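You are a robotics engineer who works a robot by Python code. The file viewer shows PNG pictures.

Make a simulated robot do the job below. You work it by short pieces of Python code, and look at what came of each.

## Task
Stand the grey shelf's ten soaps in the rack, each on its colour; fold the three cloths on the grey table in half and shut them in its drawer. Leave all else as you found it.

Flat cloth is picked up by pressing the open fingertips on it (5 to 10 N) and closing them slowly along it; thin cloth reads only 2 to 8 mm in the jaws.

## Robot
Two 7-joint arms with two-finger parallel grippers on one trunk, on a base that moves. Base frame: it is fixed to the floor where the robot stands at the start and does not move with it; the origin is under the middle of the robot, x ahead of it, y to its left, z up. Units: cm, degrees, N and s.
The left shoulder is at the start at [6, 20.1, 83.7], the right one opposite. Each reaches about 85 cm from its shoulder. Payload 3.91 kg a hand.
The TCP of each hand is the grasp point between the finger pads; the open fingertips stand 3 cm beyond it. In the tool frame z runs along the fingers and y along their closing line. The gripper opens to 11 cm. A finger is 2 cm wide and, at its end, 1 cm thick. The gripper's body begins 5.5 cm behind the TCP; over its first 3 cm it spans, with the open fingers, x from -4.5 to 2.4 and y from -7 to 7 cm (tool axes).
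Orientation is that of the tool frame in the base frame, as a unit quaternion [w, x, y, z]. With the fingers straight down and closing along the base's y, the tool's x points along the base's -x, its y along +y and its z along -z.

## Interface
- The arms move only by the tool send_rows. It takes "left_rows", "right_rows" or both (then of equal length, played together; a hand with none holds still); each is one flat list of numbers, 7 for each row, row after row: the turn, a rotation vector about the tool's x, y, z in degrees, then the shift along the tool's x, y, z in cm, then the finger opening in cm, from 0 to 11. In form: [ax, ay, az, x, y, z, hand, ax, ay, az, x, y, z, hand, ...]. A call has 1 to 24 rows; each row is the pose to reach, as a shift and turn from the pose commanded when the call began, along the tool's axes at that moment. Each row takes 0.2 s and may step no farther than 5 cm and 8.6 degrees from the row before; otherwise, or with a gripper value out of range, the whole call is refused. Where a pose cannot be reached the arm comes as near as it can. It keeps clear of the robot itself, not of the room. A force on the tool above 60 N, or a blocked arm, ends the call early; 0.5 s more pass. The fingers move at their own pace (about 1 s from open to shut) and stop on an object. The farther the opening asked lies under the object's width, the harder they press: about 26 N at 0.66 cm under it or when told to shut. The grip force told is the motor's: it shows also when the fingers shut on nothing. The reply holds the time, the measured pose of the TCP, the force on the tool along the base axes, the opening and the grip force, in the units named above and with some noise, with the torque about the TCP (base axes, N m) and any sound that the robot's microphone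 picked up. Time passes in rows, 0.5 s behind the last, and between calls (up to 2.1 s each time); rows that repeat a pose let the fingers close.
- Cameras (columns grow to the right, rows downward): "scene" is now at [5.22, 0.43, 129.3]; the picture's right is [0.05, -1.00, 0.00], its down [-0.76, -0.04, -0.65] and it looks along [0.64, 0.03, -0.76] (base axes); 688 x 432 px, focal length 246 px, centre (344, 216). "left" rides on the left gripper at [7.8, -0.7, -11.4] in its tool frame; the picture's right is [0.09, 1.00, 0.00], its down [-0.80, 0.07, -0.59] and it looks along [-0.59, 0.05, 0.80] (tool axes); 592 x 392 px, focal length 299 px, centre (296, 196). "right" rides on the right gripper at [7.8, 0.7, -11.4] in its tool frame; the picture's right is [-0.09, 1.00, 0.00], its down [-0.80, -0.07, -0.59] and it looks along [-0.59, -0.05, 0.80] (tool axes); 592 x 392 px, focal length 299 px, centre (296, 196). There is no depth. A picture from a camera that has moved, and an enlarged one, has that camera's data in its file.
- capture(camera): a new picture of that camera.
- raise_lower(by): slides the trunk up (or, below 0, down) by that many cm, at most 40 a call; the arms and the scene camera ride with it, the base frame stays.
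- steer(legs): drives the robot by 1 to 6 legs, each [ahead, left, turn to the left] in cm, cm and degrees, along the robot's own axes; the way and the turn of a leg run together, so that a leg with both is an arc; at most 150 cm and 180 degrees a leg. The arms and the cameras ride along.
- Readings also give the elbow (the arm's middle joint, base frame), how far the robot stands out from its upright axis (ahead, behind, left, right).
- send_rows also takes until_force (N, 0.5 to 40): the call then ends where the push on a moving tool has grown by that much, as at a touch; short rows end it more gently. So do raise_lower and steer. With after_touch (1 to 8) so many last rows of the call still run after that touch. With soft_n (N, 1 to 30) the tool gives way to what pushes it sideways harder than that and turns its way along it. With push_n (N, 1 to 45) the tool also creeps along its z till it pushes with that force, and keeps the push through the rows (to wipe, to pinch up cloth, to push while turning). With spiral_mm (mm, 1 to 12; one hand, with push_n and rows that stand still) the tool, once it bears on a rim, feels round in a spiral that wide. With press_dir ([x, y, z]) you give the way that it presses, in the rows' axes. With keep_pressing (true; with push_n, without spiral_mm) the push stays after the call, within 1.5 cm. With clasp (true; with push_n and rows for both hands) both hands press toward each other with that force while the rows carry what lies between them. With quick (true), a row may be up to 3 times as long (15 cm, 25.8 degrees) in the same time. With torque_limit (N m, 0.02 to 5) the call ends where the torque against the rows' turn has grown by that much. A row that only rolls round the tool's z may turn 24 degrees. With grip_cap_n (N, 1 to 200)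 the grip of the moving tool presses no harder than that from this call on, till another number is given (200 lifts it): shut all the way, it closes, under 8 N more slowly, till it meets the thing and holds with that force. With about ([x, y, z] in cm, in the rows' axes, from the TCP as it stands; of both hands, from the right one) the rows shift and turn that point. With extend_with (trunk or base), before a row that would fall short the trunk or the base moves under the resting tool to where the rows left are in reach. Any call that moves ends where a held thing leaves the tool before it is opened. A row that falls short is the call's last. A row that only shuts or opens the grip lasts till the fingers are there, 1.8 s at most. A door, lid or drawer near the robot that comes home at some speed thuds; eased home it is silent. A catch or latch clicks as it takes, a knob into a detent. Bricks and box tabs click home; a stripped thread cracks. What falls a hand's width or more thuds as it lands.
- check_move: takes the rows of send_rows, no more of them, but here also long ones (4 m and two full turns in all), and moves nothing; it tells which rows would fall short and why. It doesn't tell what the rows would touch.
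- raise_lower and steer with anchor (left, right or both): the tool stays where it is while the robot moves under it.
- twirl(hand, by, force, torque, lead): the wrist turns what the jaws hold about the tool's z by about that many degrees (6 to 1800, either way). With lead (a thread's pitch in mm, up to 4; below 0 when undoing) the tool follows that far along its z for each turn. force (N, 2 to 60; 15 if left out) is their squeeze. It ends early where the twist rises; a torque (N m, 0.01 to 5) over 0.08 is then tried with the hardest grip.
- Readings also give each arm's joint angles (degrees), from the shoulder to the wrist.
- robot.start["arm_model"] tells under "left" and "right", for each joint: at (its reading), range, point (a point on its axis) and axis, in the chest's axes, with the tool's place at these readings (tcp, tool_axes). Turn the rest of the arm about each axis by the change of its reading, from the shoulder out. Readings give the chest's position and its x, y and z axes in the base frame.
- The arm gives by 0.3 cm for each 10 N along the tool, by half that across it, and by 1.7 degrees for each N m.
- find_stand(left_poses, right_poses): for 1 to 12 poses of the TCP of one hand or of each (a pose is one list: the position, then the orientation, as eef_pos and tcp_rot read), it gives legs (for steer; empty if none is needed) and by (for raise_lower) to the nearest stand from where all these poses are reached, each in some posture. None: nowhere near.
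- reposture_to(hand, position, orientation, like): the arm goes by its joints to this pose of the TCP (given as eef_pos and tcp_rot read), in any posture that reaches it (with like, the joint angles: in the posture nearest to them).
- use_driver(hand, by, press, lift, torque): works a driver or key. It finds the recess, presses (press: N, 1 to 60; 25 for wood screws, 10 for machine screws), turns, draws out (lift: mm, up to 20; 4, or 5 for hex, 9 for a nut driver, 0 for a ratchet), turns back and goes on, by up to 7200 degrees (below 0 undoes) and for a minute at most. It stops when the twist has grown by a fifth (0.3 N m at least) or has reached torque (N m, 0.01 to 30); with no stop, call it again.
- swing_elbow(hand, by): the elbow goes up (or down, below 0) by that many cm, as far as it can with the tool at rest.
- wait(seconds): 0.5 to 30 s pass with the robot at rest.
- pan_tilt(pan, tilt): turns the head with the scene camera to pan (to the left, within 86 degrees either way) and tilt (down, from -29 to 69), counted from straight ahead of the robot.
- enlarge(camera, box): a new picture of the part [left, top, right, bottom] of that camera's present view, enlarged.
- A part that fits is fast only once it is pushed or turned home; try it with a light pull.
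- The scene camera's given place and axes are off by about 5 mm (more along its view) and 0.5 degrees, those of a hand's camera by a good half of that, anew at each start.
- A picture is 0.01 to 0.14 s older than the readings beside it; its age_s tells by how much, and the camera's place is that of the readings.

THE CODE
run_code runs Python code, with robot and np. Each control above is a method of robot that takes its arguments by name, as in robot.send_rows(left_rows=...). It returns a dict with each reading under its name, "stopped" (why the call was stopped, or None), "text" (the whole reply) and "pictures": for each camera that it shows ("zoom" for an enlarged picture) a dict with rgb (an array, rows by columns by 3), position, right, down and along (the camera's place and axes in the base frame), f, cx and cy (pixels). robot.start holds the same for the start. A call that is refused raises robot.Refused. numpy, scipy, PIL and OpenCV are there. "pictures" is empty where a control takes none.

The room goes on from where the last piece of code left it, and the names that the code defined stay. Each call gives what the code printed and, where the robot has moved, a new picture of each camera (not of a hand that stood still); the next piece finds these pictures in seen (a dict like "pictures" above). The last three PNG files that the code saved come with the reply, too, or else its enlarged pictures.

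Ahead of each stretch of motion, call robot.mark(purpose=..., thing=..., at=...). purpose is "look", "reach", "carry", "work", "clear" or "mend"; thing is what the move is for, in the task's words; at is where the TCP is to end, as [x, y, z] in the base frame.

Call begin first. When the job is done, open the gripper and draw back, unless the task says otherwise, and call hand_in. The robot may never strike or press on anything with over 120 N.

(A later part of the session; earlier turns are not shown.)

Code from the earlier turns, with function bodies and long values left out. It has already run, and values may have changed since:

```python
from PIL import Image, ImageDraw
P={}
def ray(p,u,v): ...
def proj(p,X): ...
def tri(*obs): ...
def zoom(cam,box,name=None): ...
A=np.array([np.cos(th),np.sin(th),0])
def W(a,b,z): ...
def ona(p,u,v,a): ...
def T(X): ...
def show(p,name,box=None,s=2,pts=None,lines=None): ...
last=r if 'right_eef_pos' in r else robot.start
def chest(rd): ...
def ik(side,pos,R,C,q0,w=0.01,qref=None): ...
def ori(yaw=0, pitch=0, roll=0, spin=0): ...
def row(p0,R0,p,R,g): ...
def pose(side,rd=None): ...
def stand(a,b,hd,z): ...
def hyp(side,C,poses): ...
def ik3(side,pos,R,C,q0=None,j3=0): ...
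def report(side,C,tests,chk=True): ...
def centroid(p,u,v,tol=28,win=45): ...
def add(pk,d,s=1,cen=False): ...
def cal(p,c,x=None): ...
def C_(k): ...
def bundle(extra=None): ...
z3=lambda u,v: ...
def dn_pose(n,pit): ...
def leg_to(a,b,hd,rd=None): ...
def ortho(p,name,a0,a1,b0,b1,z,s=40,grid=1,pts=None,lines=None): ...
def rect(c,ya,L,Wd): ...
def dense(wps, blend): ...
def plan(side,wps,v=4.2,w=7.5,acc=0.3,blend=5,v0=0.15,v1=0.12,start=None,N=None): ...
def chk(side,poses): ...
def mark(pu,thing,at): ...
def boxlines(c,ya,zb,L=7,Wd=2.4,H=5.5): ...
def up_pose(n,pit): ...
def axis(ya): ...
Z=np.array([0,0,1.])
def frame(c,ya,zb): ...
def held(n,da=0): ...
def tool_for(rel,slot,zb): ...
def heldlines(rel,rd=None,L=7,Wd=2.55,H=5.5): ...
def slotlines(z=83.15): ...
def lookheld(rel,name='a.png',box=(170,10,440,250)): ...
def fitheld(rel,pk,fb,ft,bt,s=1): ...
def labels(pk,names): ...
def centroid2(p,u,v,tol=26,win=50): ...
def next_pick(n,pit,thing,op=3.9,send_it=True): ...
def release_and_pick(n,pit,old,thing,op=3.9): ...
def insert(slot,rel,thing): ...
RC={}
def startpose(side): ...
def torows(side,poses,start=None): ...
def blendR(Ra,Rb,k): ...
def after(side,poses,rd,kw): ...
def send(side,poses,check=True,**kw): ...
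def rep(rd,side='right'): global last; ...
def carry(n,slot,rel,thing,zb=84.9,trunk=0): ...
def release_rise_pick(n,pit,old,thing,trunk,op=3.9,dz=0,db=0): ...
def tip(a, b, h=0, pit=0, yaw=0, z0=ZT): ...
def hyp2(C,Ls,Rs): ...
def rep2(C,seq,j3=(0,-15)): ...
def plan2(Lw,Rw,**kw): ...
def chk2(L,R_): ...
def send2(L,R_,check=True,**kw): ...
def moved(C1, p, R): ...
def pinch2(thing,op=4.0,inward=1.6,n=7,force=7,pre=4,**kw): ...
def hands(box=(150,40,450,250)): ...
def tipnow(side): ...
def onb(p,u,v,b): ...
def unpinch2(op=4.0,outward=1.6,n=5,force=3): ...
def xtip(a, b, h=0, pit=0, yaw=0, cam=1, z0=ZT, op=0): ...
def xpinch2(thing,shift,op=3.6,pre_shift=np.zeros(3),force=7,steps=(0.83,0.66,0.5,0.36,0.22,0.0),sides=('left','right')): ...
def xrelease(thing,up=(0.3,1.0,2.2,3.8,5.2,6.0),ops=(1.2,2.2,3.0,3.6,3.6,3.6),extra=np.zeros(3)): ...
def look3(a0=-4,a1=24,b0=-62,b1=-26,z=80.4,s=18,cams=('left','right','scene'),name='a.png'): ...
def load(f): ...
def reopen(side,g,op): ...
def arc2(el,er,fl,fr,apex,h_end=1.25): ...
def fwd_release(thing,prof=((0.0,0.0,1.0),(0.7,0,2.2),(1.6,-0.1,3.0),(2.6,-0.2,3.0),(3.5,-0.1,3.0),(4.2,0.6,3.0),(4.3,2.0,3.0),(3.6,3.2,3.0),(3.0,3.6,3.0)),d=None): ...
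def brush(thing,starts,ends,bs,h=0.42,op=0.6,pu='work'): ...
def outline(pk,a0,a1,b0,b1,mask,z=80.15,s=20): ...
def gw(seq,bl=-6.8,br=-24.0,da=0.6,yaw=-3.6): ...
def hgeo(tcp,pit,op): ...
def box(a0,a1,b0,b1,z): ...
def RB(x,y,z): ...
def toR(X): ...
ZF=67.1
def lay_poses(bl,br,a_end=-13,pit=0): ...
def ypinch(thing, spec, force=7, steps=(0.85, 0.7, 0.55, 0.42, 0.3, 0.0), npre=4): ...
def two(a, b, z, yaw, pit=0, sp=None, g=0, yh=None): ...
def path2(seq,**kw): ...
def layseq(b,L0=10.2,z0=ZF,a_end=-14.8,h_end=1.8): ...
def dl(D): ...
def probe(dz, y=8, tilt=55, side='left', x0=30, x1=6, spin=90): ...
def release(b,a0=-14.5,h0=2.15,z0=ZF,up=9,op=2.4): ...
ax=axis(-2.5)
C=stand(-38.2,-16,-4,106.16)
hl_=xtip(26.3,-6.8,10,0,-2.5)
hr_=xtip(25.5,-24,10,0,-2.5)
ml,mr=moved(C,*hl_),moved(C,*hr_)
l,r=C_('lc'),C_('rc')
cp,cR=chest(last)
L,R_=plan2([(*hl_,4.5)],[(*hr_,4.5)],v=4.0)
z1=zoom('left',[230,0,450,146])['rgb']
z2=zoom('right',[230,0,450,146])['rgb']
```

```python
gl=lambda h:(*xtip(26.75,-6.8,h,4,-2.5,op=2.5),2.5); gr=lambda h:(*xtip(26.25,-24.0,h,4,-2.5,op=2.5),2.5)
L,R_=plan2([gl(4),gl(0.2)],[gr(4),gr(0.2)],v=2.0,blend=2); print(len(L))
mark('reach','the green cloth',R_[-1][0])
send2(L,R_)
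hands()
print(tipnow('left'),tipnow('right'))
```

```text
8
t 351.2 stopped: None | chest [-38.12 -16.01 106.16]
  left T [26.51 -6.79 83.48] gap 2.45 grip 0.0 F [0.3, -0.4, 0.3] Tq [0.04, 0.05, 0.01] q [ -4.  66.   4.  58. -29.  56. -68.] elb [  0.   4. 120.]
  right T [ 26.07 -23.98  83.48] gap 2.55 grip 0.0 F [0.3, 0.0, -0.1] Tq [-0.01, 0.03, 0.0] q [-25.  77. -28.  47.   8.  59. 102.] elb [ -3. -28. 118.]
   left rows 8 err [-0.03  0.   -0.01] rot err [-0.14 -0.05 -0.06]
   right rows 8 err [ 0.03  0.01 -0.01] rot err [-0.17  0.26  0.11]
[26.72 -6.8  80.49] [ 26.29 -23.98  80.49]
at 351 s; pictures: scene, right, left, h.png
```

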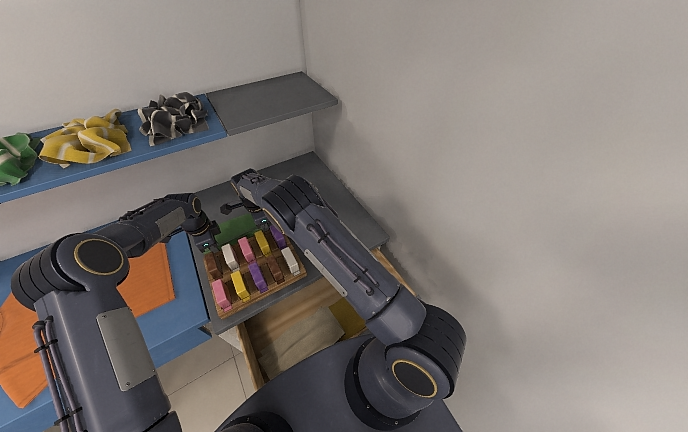

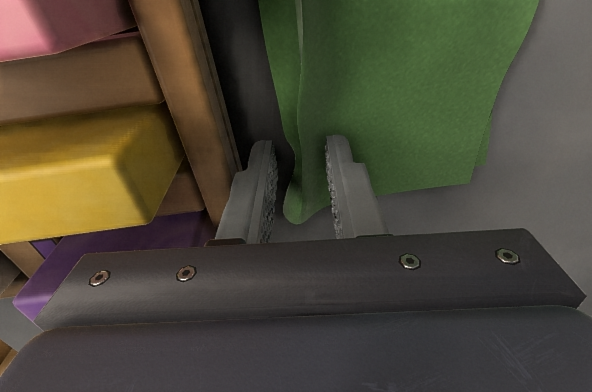

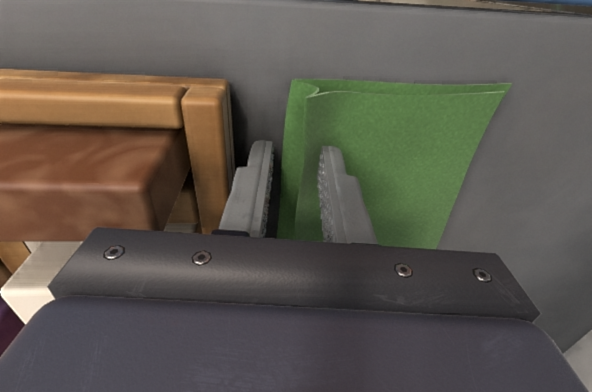

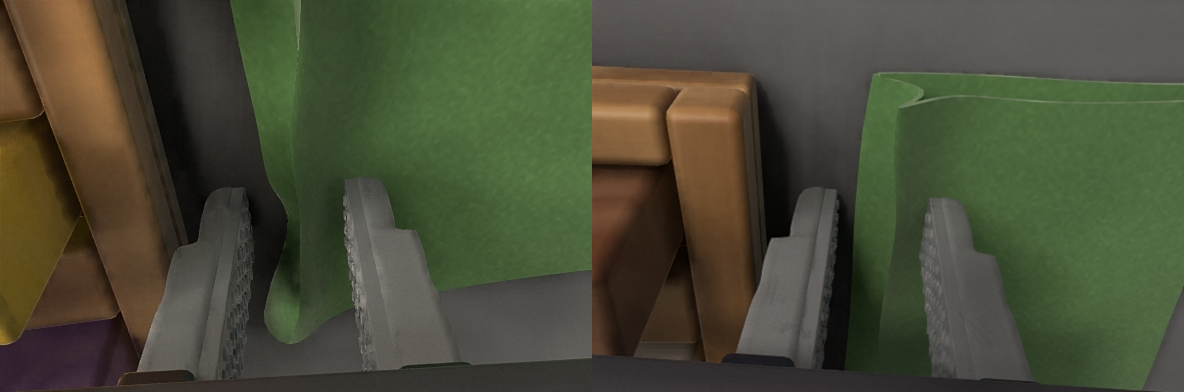

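```python
ypinch('the green cloth',{'left':(2.45,0.2*ax),'right':(2.55,0.45*ax)},force=6,steps=(0.83,0.67,0.52,0.0),npre=4)
hands()
```

```text
t 353.7 stopped: None | chest [-38.26 -16.01 106.17]
  left T [26.71 -6.81 83.15] gap 1.15 grip 25.9 F [-2.5, -0.6, 5.6] Tq [-0.06, 0.0, -0.02] q [ -4.  67.   4.  57. -29.  57. -68.] elb [  0.   4. 119.]
  right T [ 26.49 -23.94  83.17] gap 0.3 grip 26.3 F [-2.8, -0.1, 6.5] Tq [-0.05, -0.02, -0.01] q [-24.  79. -28.  45.   8.  61. 102.] elb [ -3. -28. 117.]
   left rows 10 err [-0.   -0.02 -0.33] rot err [ 0.14 -0.11  0.04]
   right rows 10 err [-0.02  0.06 -0.31] rot err [0.2  0.22 0.08]
at 354 s; pictures: scene, right, left, h.png
```

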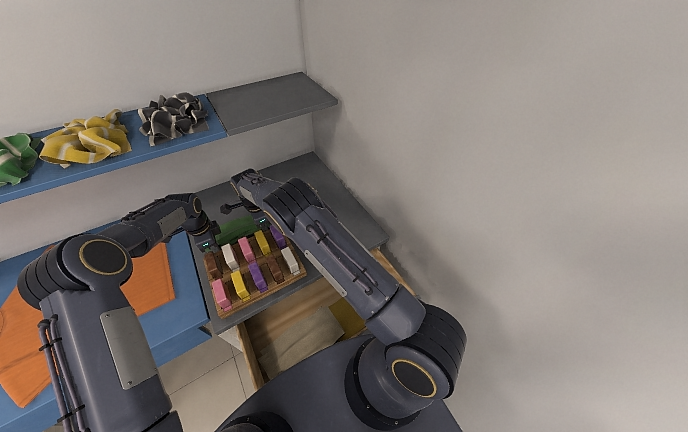

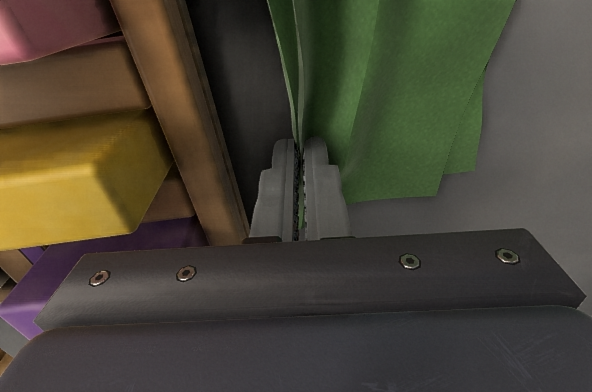

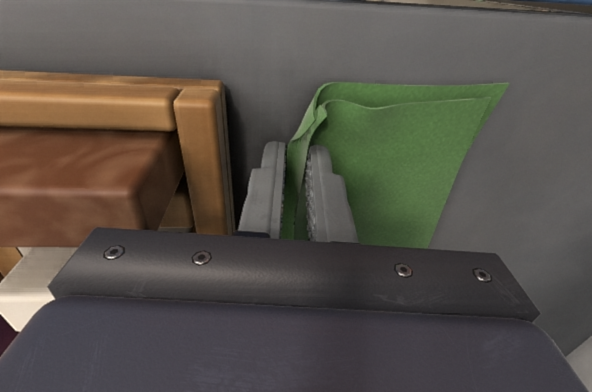

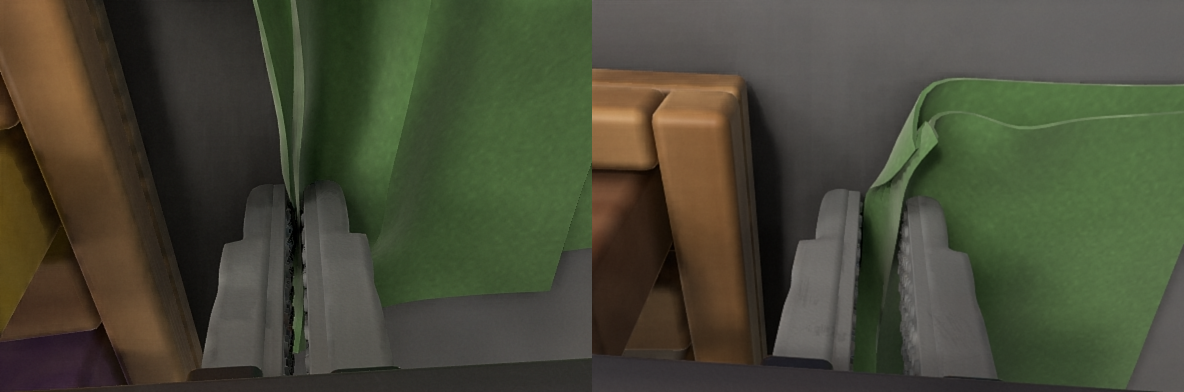

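```python
pl,Rl=startpose('left'); pr,Rr=startpose('right')
hs=[0.35,0.6,1.0,1.6,2.3,2.9]
L=[(pl+h*Z+0.2*h*A,Rl,0) for h in hs]; R_=[(pr+h*Z+0.2*h*A,Rr,0) for h in hs]
mark('carry','the green cloth',W(-2.5,-49.8,82.4))
send2(L,R_)
hands()
zoom('scene',[190,200,280,262],'s16'); show(P['s16'],'a.png',s=1.6)
```

```text
t 355.4 stopped: None | chest [-38.11 -16.01 106.16]
  left T [27.42 -6.81 85.85] gap 0.25 grip 3.2 F [0.2, -0.3, 0.0] Tq [-0.02, 0.03, 0.01] q [ -4.  66.   4.  55. -28.  60. -69.] elb [ -0.   4. 120.]
  right T [ 27.2  -24.02  85.77] gap 0.28 grip 25.9 F [0.3, 0.6, -0.5] Tq [-0.03, 0.03, 0.01] q [-24.  77. -28.  42.   8.  64. 102.] elb [ -3. -29. 118.]
   left rows 6 err [ 0.13  0.01 -0.2 ] rot err [ 0.11 -0.08  0.03]
   right rows 6 err [ 0.13 -0.08 -0.3 ] rot err [0.15 0.17 0.06]
at 356 s; pictures: scene, right, left, h.png, a.png
```

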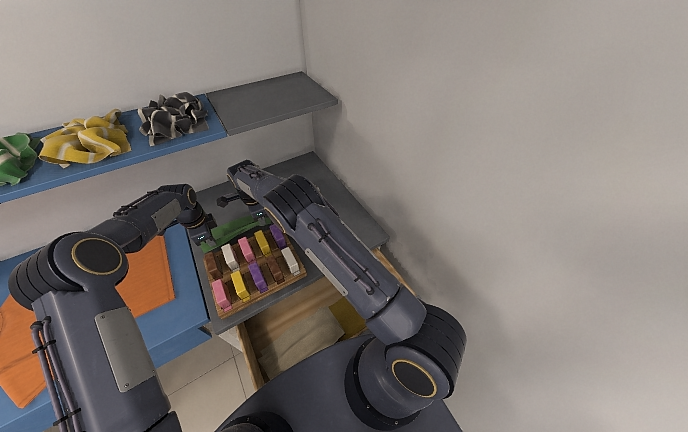

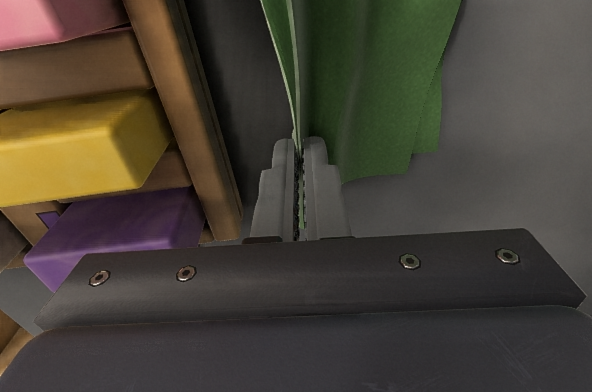

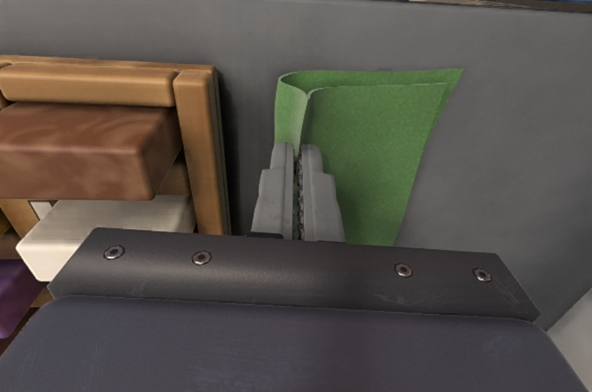

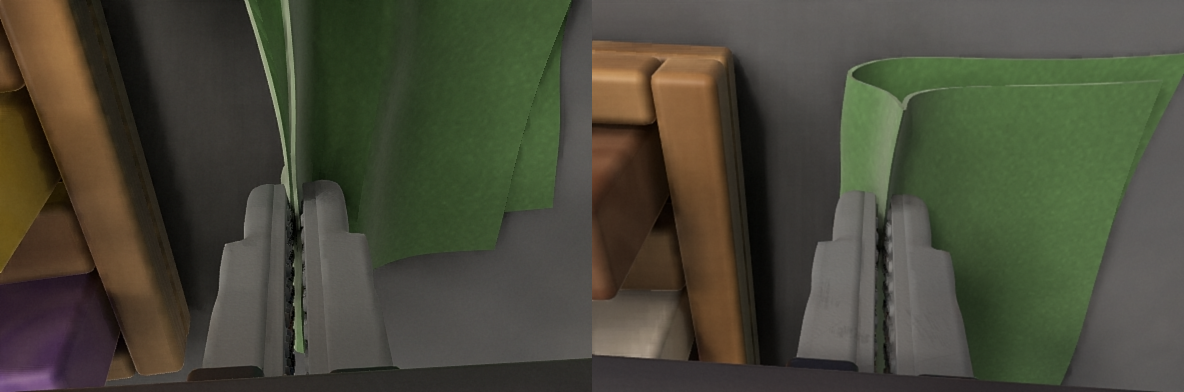

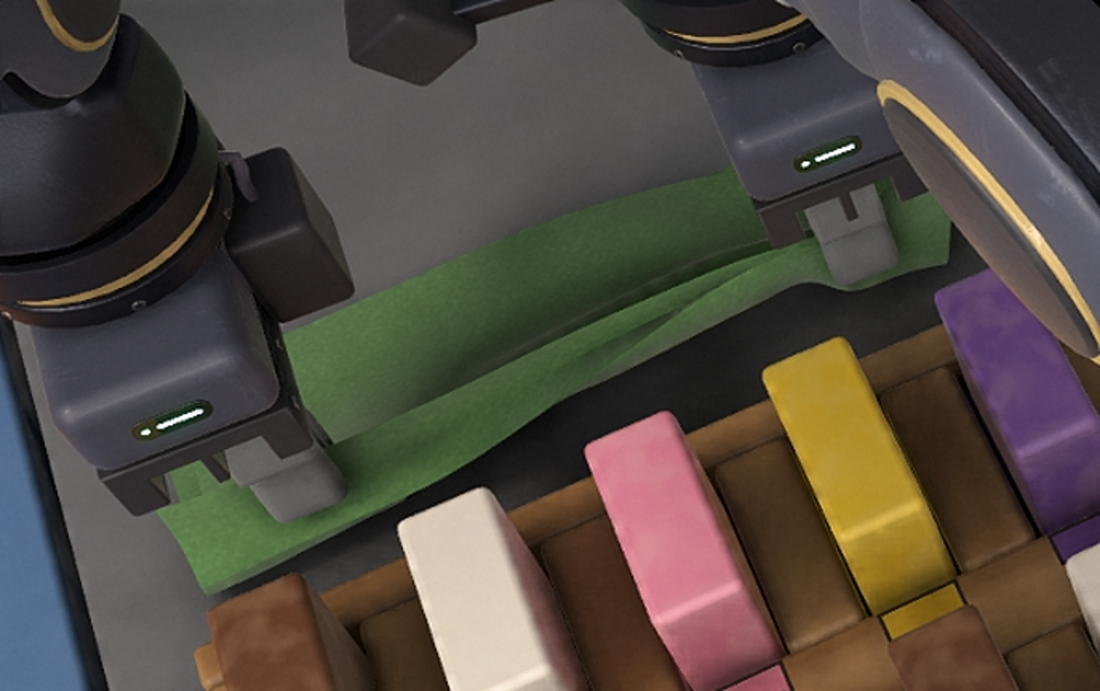

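```python
look3(22,40,-16,0,80.3,s=24,cams=('left',),name='b.png')
seq=[(28.1,2.6,0),(28.9,2.2,0),(29.5,1.6,0),(29.7,1.1,0),(29.7,1.1,1.4),(29.6,1.7,2.2),(29.1,2.5,3.4),(28.4,2.9,4.4),(28.2,2.9,4.6)]
L=[(*xtip(a,-6.85,h,4,-2.5),g) for a,h,g in seq]
mark('mend','the green cloth',L[-1][0])
send('left',L)
look3(22,42,-18,0,80.4,s=28,cams=('left','scene'))
z1=zoom('left',[220,40,500,240])['rgb']; Image.fromarray(z1).resize((1184,784),Image.BICUBIC).save('c.png')
```

```text
t 357.8 stopped: None | chest [-38.11 -16.01 106.16]
  left T [27.91 -6.84 86.1 ] gap 4.42 grip 0.1 F [-0.2, -0.2, 0.2] Tq [0.02, -0.03, 0.0] q [ -4.  66.   4.  53. -28.  61. -69.] elb [ -0.   4. 120.]
   left rows 9 err [-0.08 -0.    0.  ] rot err [-0.23  0.02  0.03]
at 358 s; pictures: scene, left, b.png, a.png, c.png
```

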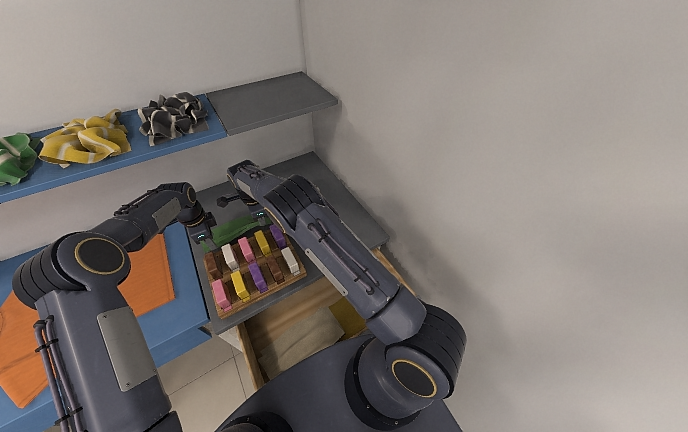

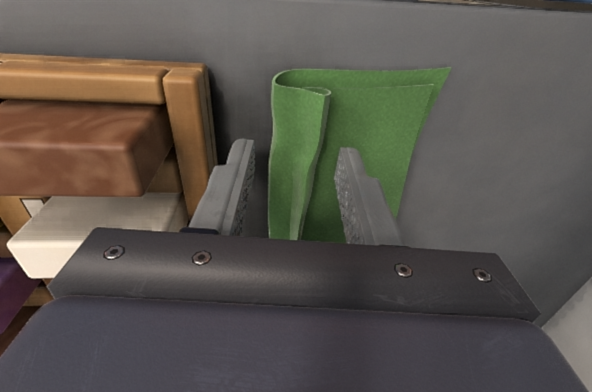

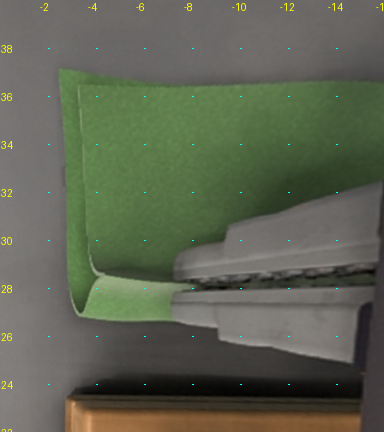

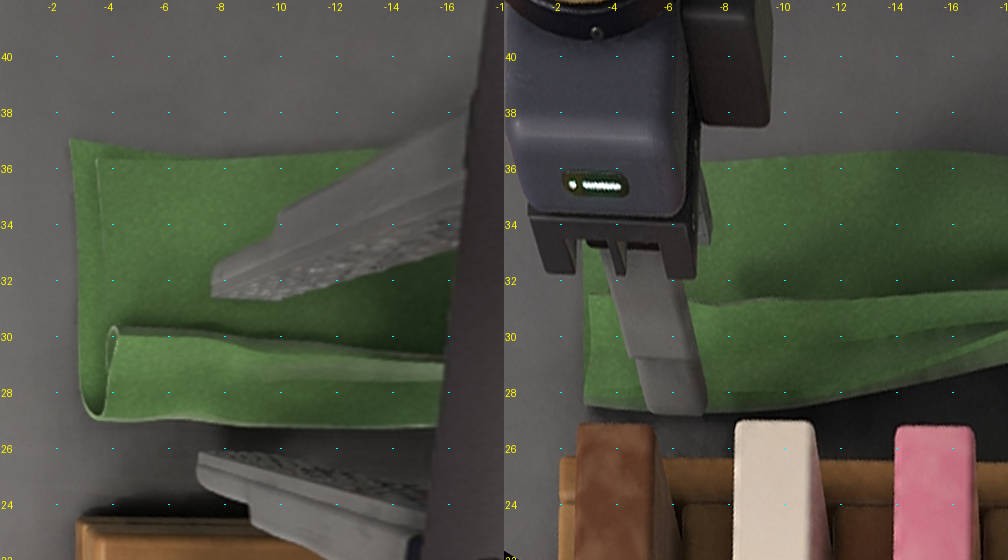

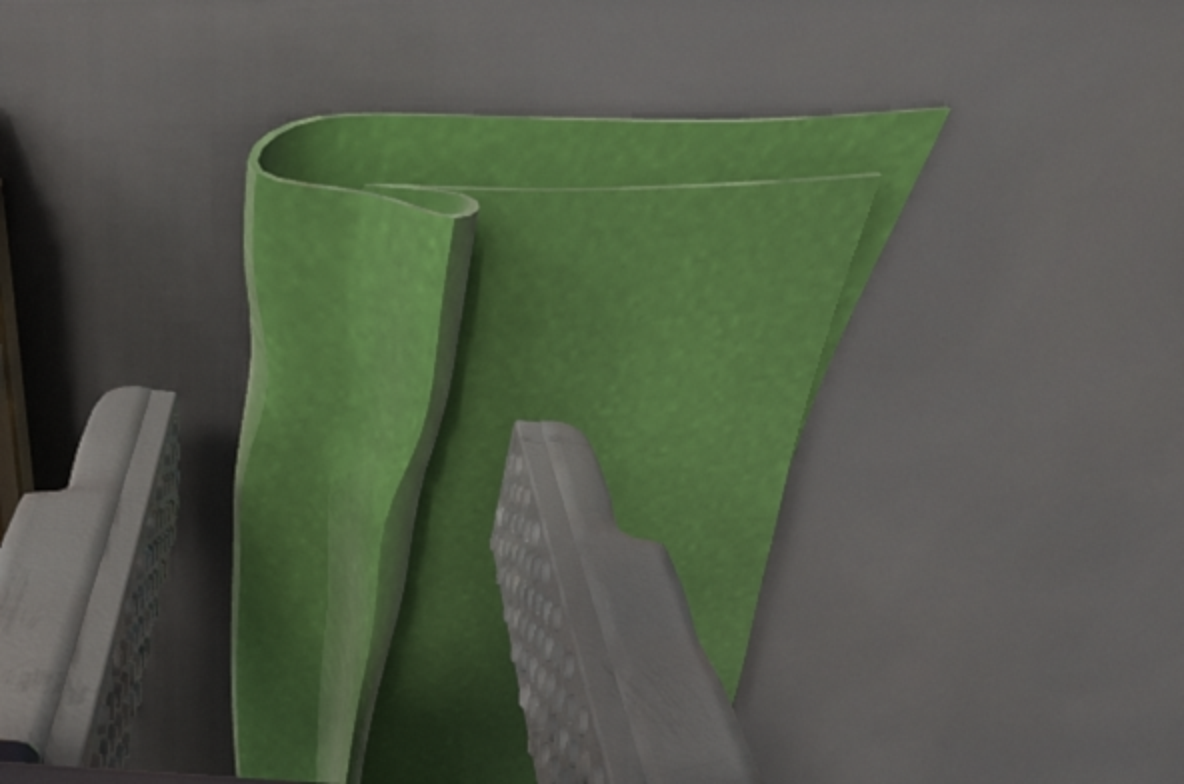

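```python
L=plan('left',[(*xtip(27.6,-6.85,0.4,4,-2.5,op=3.0),3.05)],v=1.2); print(len(L))
mark('mend','the green cloth',L[-1][0])
send('left',L)
z0_=zoom('left',[220,40,500,240])['rgb']
g=last['left_finger_gap']
ypinch('the green cloth',{'left':(g,-1.15*ax)},steps=(0.85,0.7,0.56,0.43,0.0))
z1=zoom('left',[220,40,500,240])['rgb']; Image.fromarray(np.hstack([z0_,z1])).save('c.png')
zoom('scene',[190,200,280,262],'s16'); show(P['s16'],'a.png',s=1.6)
```

```text
5
t 359.4 stopped: None | chest [-38.11 -16.01 106.16]
  left T [27.41 -6.82 83.63] gap 2.92 grip 0.0 F [0.1, 0.1, 0.6] Tq [-0.01, 0.0, 0.0] q [ -4.  68.   4.  55. -29.  58. -69.] elb [  0.   4. 119.]
   left rows 5 err [ 0.02  0.02 -0.07] rot err [0.1  0.04 0.03]
t 362.1 stopped: None | chest [-38.13 -16.03 106.16]
  left T [26.47 -6.87 83.2 ] gap 0.3 grip 3.6 F [3.4, 0.2, 6.9] Tq [0.03, -0.08, 0.01] q [ -4.  66.   3.  59. -29.  55. -67.] elb [ -0.   4. 120.]
   left rows 11 err [ 0.21 -0.11 -0.43] rot err [-0.73 -0.19 -0.07]
at 362 s; pictures: scene, left, c.png, a.png
```

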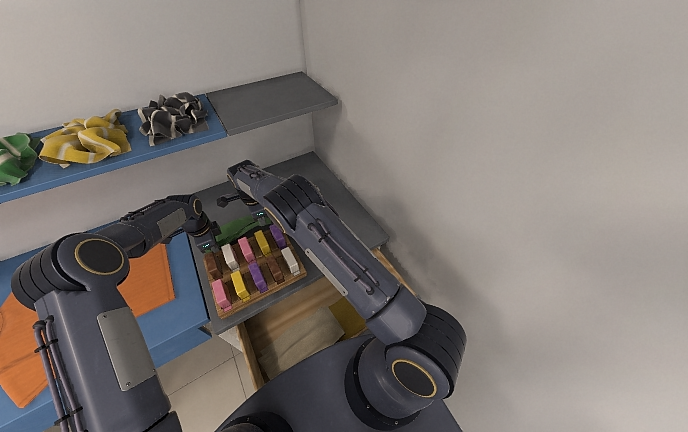

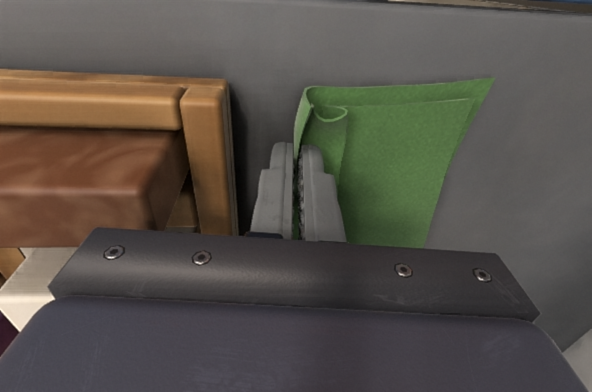

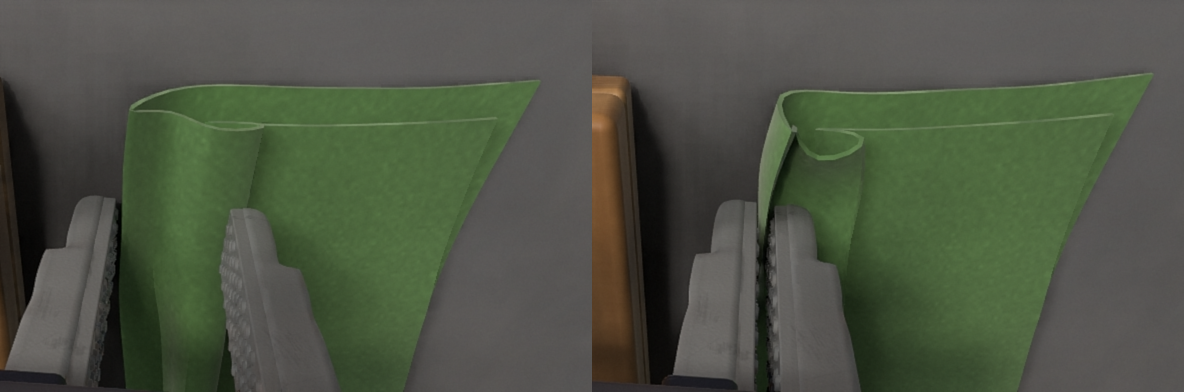

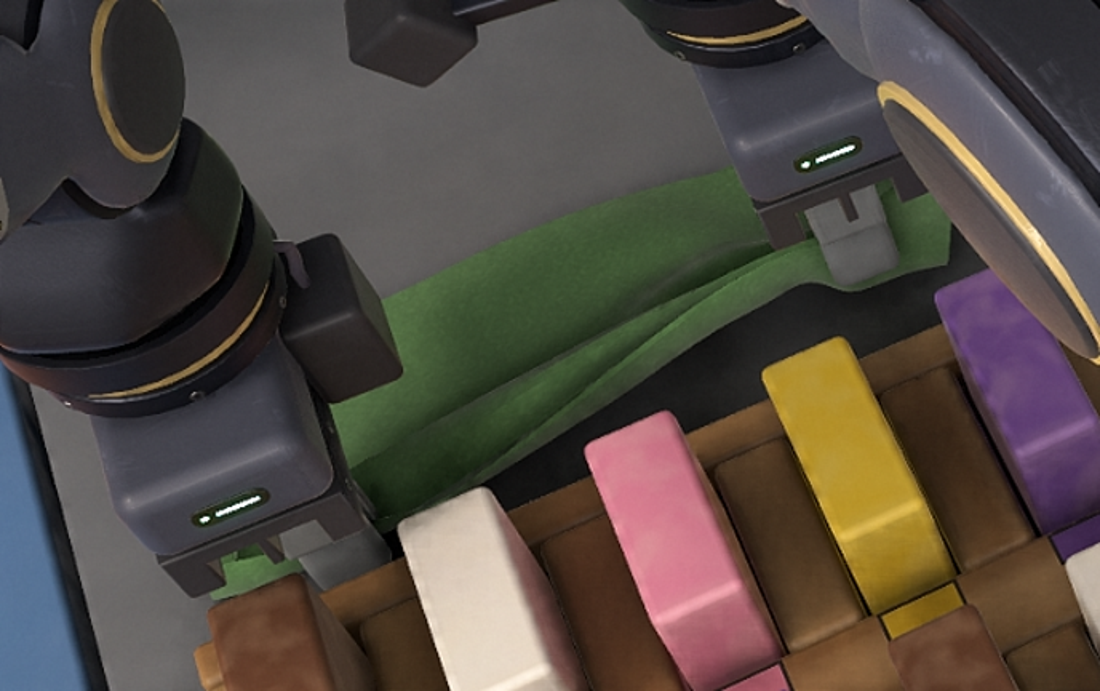

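```python
pl,Rl=startpose('left'); pr,Rr=startpose('right'); tl,tr=T(pl),T(pr)
span=17.2; bm=(tl[1]+tr[1])/2
e1=two(27.4,bm,86.5,0,4,yh=-2.5); e2=two(26.8,bm,99.6,0,4,yh=-2); e3=two(17,bm-2,101,0,3,yh=-1); e4=two(9,bm-5,100.8,0,2)
Lw=[(pl+1.0*Z+0.2*A,Rl,0),e1[0],e2[0],e3[0],e4[0]]; Rw=[(pr+0.3*Z,Rr,0),e1[1],e2[1],e3[1],e4[1]]
L,R_=plan2(Lw,Rw,v=2.5,blend=[0.5,3,3.5,4],acc=0.15,v0=0.08); print(len(L),chk2(L,R_))
for (p,R,g),(p2,_,_) in zip(L,R_): print(T(p+3*R[:,2]).round(1)[[0,2]],T(p2+3*R[:,2]).round(1)[[0,2]],round(np.linalg.norm(p-p2),1))
mark('carry','the green cloth',W(-2.5,-49.8,82.4))
send2(L,R_)
uv=proj(C_('s15'),[W(9,b,z) for b in (-5,-36) for z in (87,104)]); lo=uv.min(0); hi=uv.max(0)
zoom('scene',[int(lo[0]),int(lo[1]),int(hi[0]),int(hi[1])],'s17'); show(P['s17'],'a.png',s=1.5)
P['l17']=robot.capture(camera='left')['pictures']['left']
hands((200,0,400,200))
```

```text
21 every row is in reach
[26.8 80.6] [27.4 83.1] 17.3
[26.9 81.3] [27.4 83.7] 17.3
[27.  82.3] [27.4 84.7] 17.3
[27.1 83.7] [27.4 86. ] 17.3
[27.3 85.5] [27.3 87.5] 17.3
[27.3 87.6] [27.3 89.4] 17.3
[27.2 89.9] [27.2 91.6] 17.3
[27.1 92.3] [27.1 93.9] 17.3
[27.  94.7] [27.  96.2] 17.3
[26.8 97.1] [26.4 98.4] 17.3
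[25.7 99.2] [24.7 99.8] 17.4
[ 23.5 100.1] [ 22.5 100.3] 17.5
[ 21.2 100.4] [ 20.3 100.6] 17.4
[ 18.9 100.7] [ 18.  100.8] 17.4
[ 16.5 100.9] [ 15.9 100.9] 17.4
[ 14.4 101. ] [ 14. 101.] 17.4
[ 12.7 100.9] [ 12.4 100.9] 17.3
[ 11.3 100.9] [ 11.1 100.9] 17.3
[ 10.2 100.9] [ 10.1 100.9] 17.2
[  9.4 100.8] [  9.4 100.8] 17.2
[  9.  100.8] [  9.  100.8] 17.2
t 367.2 stopped: None | chest [-38.23 -16.04 106.16]
  left T [  8.76 -11.86 103.44] gap 0.23 grip 26.1 F [0.3, -0.2, 0.9] Tq [0.03, 0.04, -0.02] q [-20.  31.   7.  91. -25.  67. -49.] elb [-14.   7. 135.]
  right T [  8.82 -28.94 103.89] gap 0.28 grip 25.8 F [-0.1, 0.1, -0.1] Tq [-0.02, -0.04, 0.0] q [-45.  34. -34.  89.  -2.  64. 102.] elb [-20. -35. 137.]
   left rows 21 err [-0.13 -0.01 -0.39] rot err [0.02 0.3  0.01]
   right rows 21 err [-0.07  0.11  0.06] rot err [ 0.06 -0.18 -0.08]
at 367 s; pictures: scene, right, left, a.png, h.png
```

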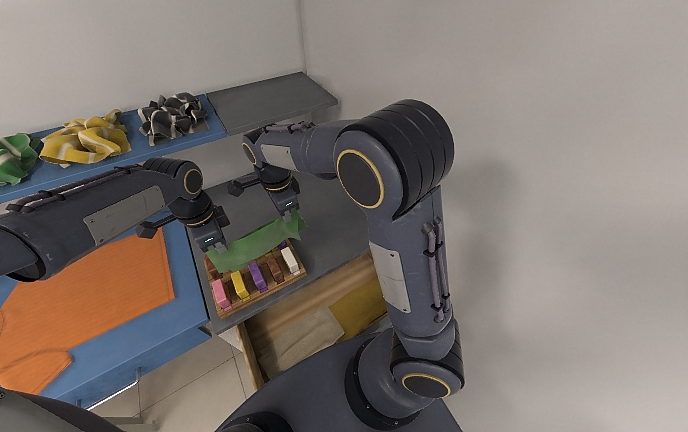

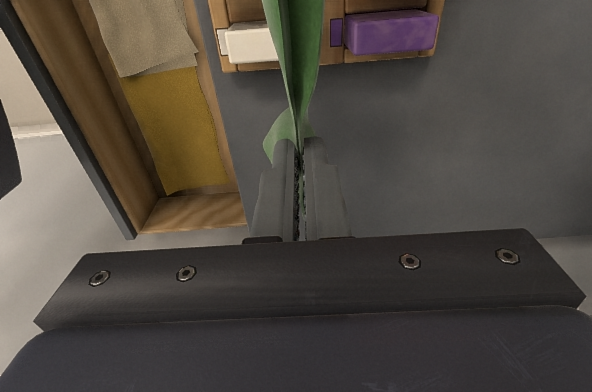

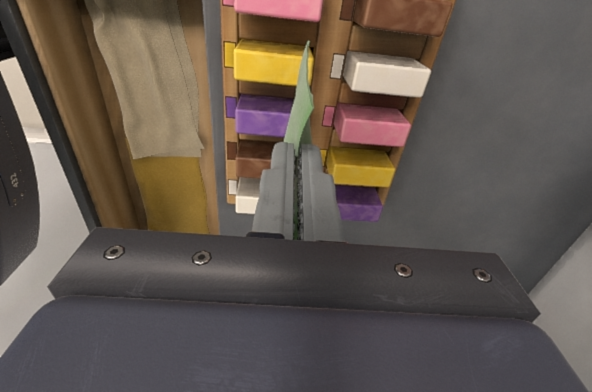

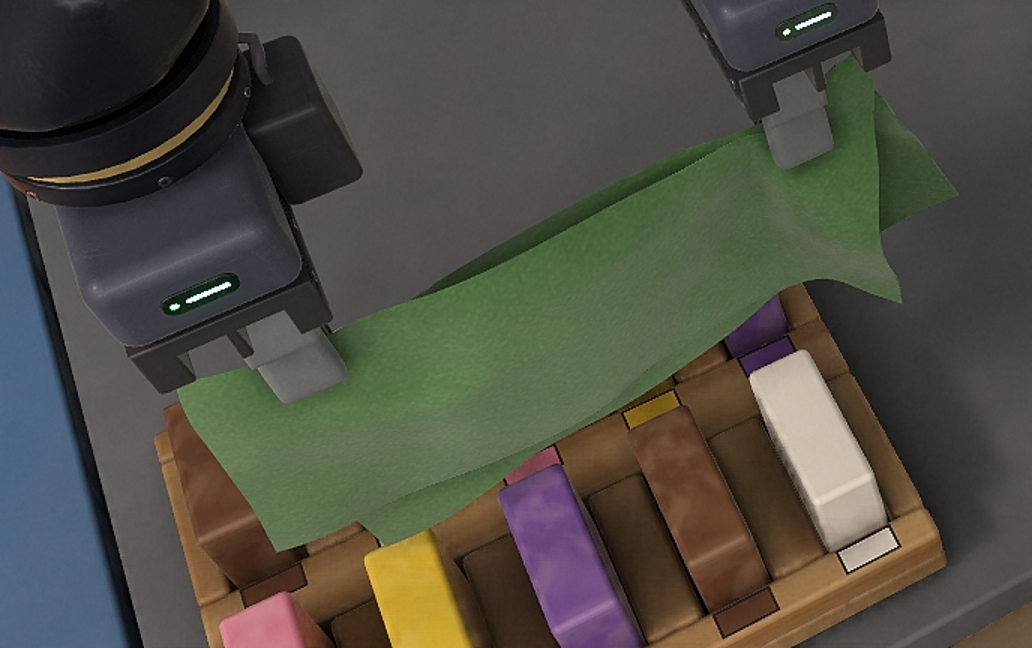

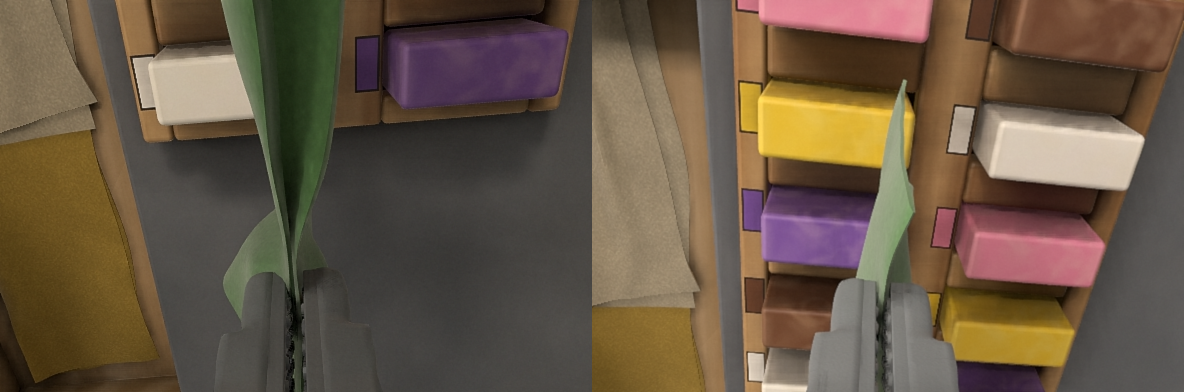

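```python
s,l=C_('s17'),C_('l17')
X,e=tri((s,277/1.5,551/1.5),(l,308,41)); print('near left',T(X),e)
for n,(u,v) in dict(nearL=(277,551),farL=(380,543),nearR=(901,302),farR=(957,195),nearM=(600,413),nearR2=(810,280),farM=(520,466),foldL=(180,392),foldR=(850,55)).items():
    print(n,[T(ona(s,u/1.5,v/1.5,a)).round(1).tolist() for a in (7,8,9,10,11)])
zoom('scene',[200,245,245,280],'s18'); show(P['s18'],'a.png',s=1.5)
z1=zoom('left',[270,30,340,150])['rgb']; z2=zoom('right',[250,90,340,180])['rgb']; Image.fromarray(np.hstack([z1,z2])).save('b.png')
```

```text
near left [ 9.78 -7.36 90.91] [0.04, 0.04]
nearL [[7.0, -8.1, 94.8], [8.0, -7.8, 93.4], [9.0, -7.5, 92.0], [10.0, -7.3, 90.6], [11.0, -7.0, 89.2]]
farL [[7.0, -10.8, 92.5], [8.0, -10.6, 91.1], [9.0, -10.3, 89.6], [10.0, -10.1, 88.2], [11.0, -9.9, 86.8]]
nearR [[7.0, -30.6, 91.9], [8.0, -30.9, 90.4], [9.0, -31.2, 88.9], [10.0, -31.4, 87.5], [11.0, -31.7, 86.0]]
farR [[7.0, -33.6, 96.6], [8.0, -34.0, 95.2], [9.0, -34.3, 93.9], [10.0, -34.6, 92.5], [11.0, -35.0, 91.2]]
nearM [[7.0, -19.1, 93.9], [8.0, -19.1, 92.5], [9.0, -19.1, 91.0], [10.0, -19.0, 89.6], [11.0, -19.0, 88.2]]
nearR2 [[7.0, -27.5, 95.7], [8.0, -27.7, 94.3], [9.0, -27.9, 93.0], [10.0, -28.1, 91.6], [11.0, -28.3, 90.2]]
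farM [[7.0, -15.9, 93.1], [8.0, -15.8, 91.6], [9.0, -15.7, 90.2], [10.0, -15.6, 88.8], [11.0, -15.5, 87.3]]
foldL [[7.0, -8.9, 104.2], [8.0, -8.6, 103.0], [9.0, -8.4, 101.8], [10.0, -8.1, 100.7], [11.0, -7.8, 99.5]]
foldR [[7.0, -30.9, 106.1], [8.0, -31.2, 105.0], [9.0, -31.4, 103.8], [10.0, -31.7, 102.7], [11.0, -32.0, 101.6]]
at 367 s; pictures: a.png, b.png
```

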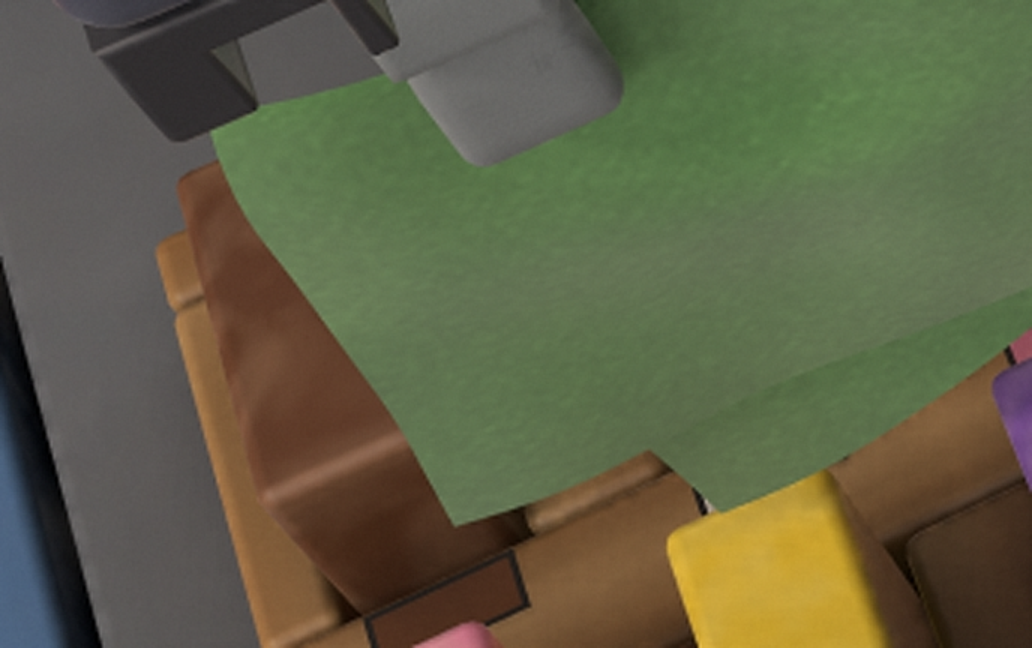

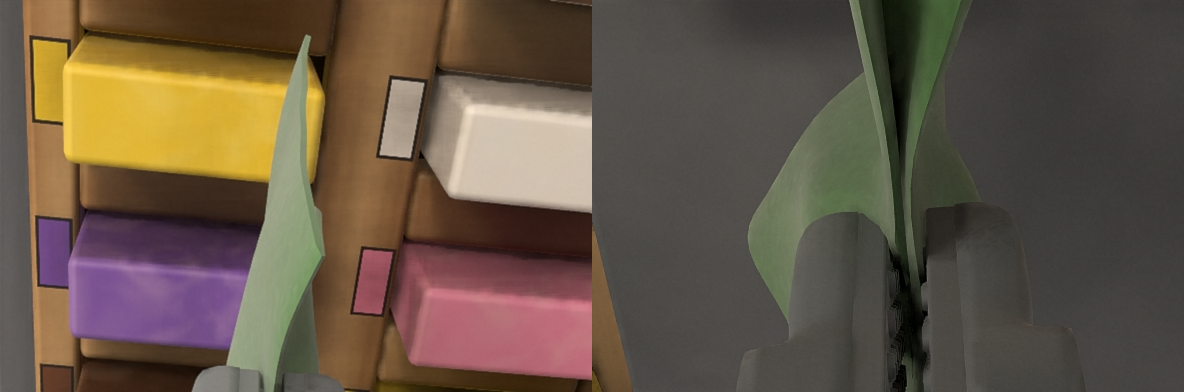

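```python
span=17.2; b=-44.2; ZT_=80.15
seq=[dict(a=13,b=-38,z=101.3,yaw=0,pit=2),dict(a=15.3,b=b,z=97,yaw=0,pit=2),dict(a=15.3,b=b,z=ZT_+12.2,yaw=0,pit=2)]
L,R_=path2(seq,v=2.8,blend=[5,3.5],acc=0.2,v1=0.3); print(len(L),chk2(L,R_))
for (p,R,g) in L: print(T(p+3*R[:,2]).round(1),end=' ')
C0=chest(last)
rep2(C0,{'td':(L[-1][:2],R_[-1][:2]),'end':tuple(x[:2] for x in two(2.8,b,81,0))},j3=(8,-27))
ll,lr=lay_poses(-32.6,-49.8,a_end=-14)
for a_s,b_s,hd in ((-46,-16,-4),(-46,-19.5,-10),(-46,-19.5,-15)):
    C=stand(a_s,b_s,hd,106.1)
    print(a_s,b_s,hd,hyp2(C,ll,lr)[:330])
    rep2(C,{'start':(ll[0],lr[0]),'lay':(ll[-1],lr[-1])},j3=(8,-27))
```

```text
14 every row is in reach
[  9.  -12.5 100.5] [  9.3 -13.7 100.5] [  9.7 -15.4 100.6] [ 10.2 -17.6 100.7] [ 10.8 -20.2 100.9] [ 11.5 -22.9 101. ] [ 12.1 -25.5 101.1] [ 12.8 -28.2 100.9] [ 13.5 -30.7 100.2] [ 14.3 -32.9  98.9] [ 15.  -34.7  97. ] [ 15.2 -35.5  95.1] [ 15.3 -35.6  93.5] [ 15.3 -35.6  92.4] td: l [-35.  74.   8.  41. -25.  78. -40.] e0.0 elb[ -5. -12. 122.] | r [ -6.  42. -27.  74.  -1.  60.  72.] e0.0 elb[-12. -45. 131.] | 
end: l [-38.  71.   8.  74. -29.  53. -23.] e0.0 elb[ -7. -13. 123.] | r [ -1.  40. -27. 104.  -3.  33.  69.] e0.0 elb[-13. -47. 131.] | 
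-46 -16 -4 every row is in reach
start: l [-33.  70.   8.  75. -31.  52. -26.] e0.0 elb[-13. -11. 123.] | r [ -5.  44. -27. 101.  -2.  33.  73.] e0.0 elb[-19. -45. 130.] | 
lay: l [-39.  82.   8.  89. -47.  32.  -0.] e0.0 elb[-14. -16. 118.] | r [  8.  55. -24. 117.  23.   2.  42.] e0.0 elb[-15. -49. 123.] | 
-46 -19.5 -10 every row is in reach
start: l [-25.  63.   8.  87. -35.  46. -23.] e0.0 elb[-11. -12. 125.] | r [-15.  49. -27.  98.   0.  35.  77.] e0.0 elb[-20. -46. 129.] | 
lay: l [-30.  77.   8. 100. -61.  28.  12.] e0.0 elb[-11. -18. 119.] | r [ -6.  61. -25. 116.  27.   4.  46.] e0.0 elb[-15. -48. 123.] | 
-46 -19.5 -15 every row is in reach
start: l [-20.  59.   8.  92. -37.  45. -20.] e0.0 elb[-10. -12. 126.] | r [-20.  53. -27.  94.   2.  37.  76.] e0.0 elb[-21. -45. 128.] | 
lay: l [-25.  75.   8. 104. -66.  27.  19.] e0.0 elb[ -9. -19. 119.] | r [-12.  63. -26. 113.  26.   7.  49.] e0.0 elb[-17. -47. 123.] |
at 367 s; pictures: scene
```

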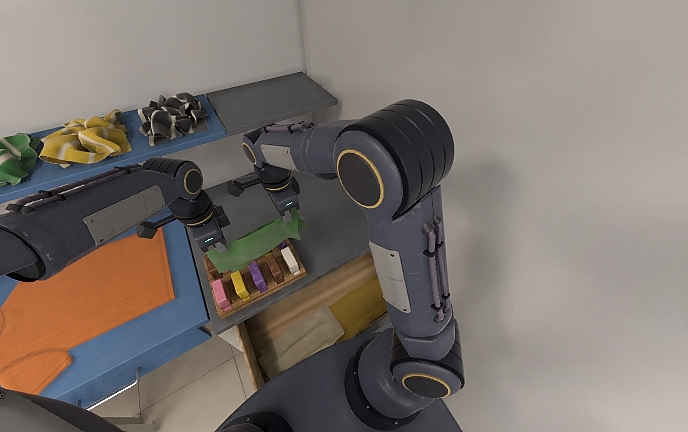

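```python
mark('mend','the green cloth',W(3,-52.8,84))
send2(L,R_)
seq=[dict(a=14.4,b=b,z=ZT_+9.5,yaw=0,pit=2),dict(a=10,b=b,z=ZT_+8.2,yaw=0,pit=2),dict(a=3.0,b=b,z=ZT_+1.6,yaw=0,pit=2),dict(a=2.7,b=b,z=ZT_+0.7,yaw=0,pit=2)]
L,R_=path2(seq,v=1.3,blend=[1.2,2.5,0.6],acc=0.3,v0=0.3,v1=0.25); print(len(L))
send2(L,R_)
look3(-2,18,-61,-28,80.4,s=15)
hands((230,30,510,230))
```

```text
t 371.3 stopped: None | chest [-38.17 -16.17 106.16]
  left T [ 15.22 -35.62  95.41] gap 0.23 grip 25.7 F [-0.2, -0.4, 0.6] Tq [0.04, -0.03, -0.02] q [-35.  73.   8.  42. -25.  78. -40.] elb [ -6. -12. 122.]
  right T [ 15.23 -52.84  95.37] gap 0.28 grip 25.5 F [-0.1, 0.0, 0.0] Tq [0.0, -0.03, -0.01] q [ -9.  43. -33.  75.   3.  60.  69.] elb [-12. -43. 131.]
   left rows 14 err [ 0.03 -0.02  0.03] rot err [0.02 0.3  0.01]
   right rows 14 err [ 0.03 -0.04 -0.01] rot err [ 0.14 -0.09 -0.07]
16
t 375.0 stopped: None | chest [-38.22 -16.19 106.15]
  left T [  2.61 -35.56  83.88] gap 0.23 grip 25.5 F [0.2, -0.2, 0.6] Tq [0.04, 0.02, -0.01] q [-40.  70.   5.  77. -28.  50. -23.] elb [ -8. -13. 124.]
  right T [  2.58 -52.78  83.84] gap 0.3 grip 26.0 F [-0.2, 0.2, 0.5] Tq [-0.04, 0.0, -0.01] q [ -4.  40. -32. 106.   4.  30.  62.] elb [-13. -45. 131.]
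   left rows 16 err [0.02 0.04 0.  ] rot err [0.37 0.01 0.  ]
   right rows 16 err [-0.02  0.02 -0.04] rot err [ 0.14 -0.09 -0.24]
at 375 s; pictures: scene, right, left, a.png, h.png
```

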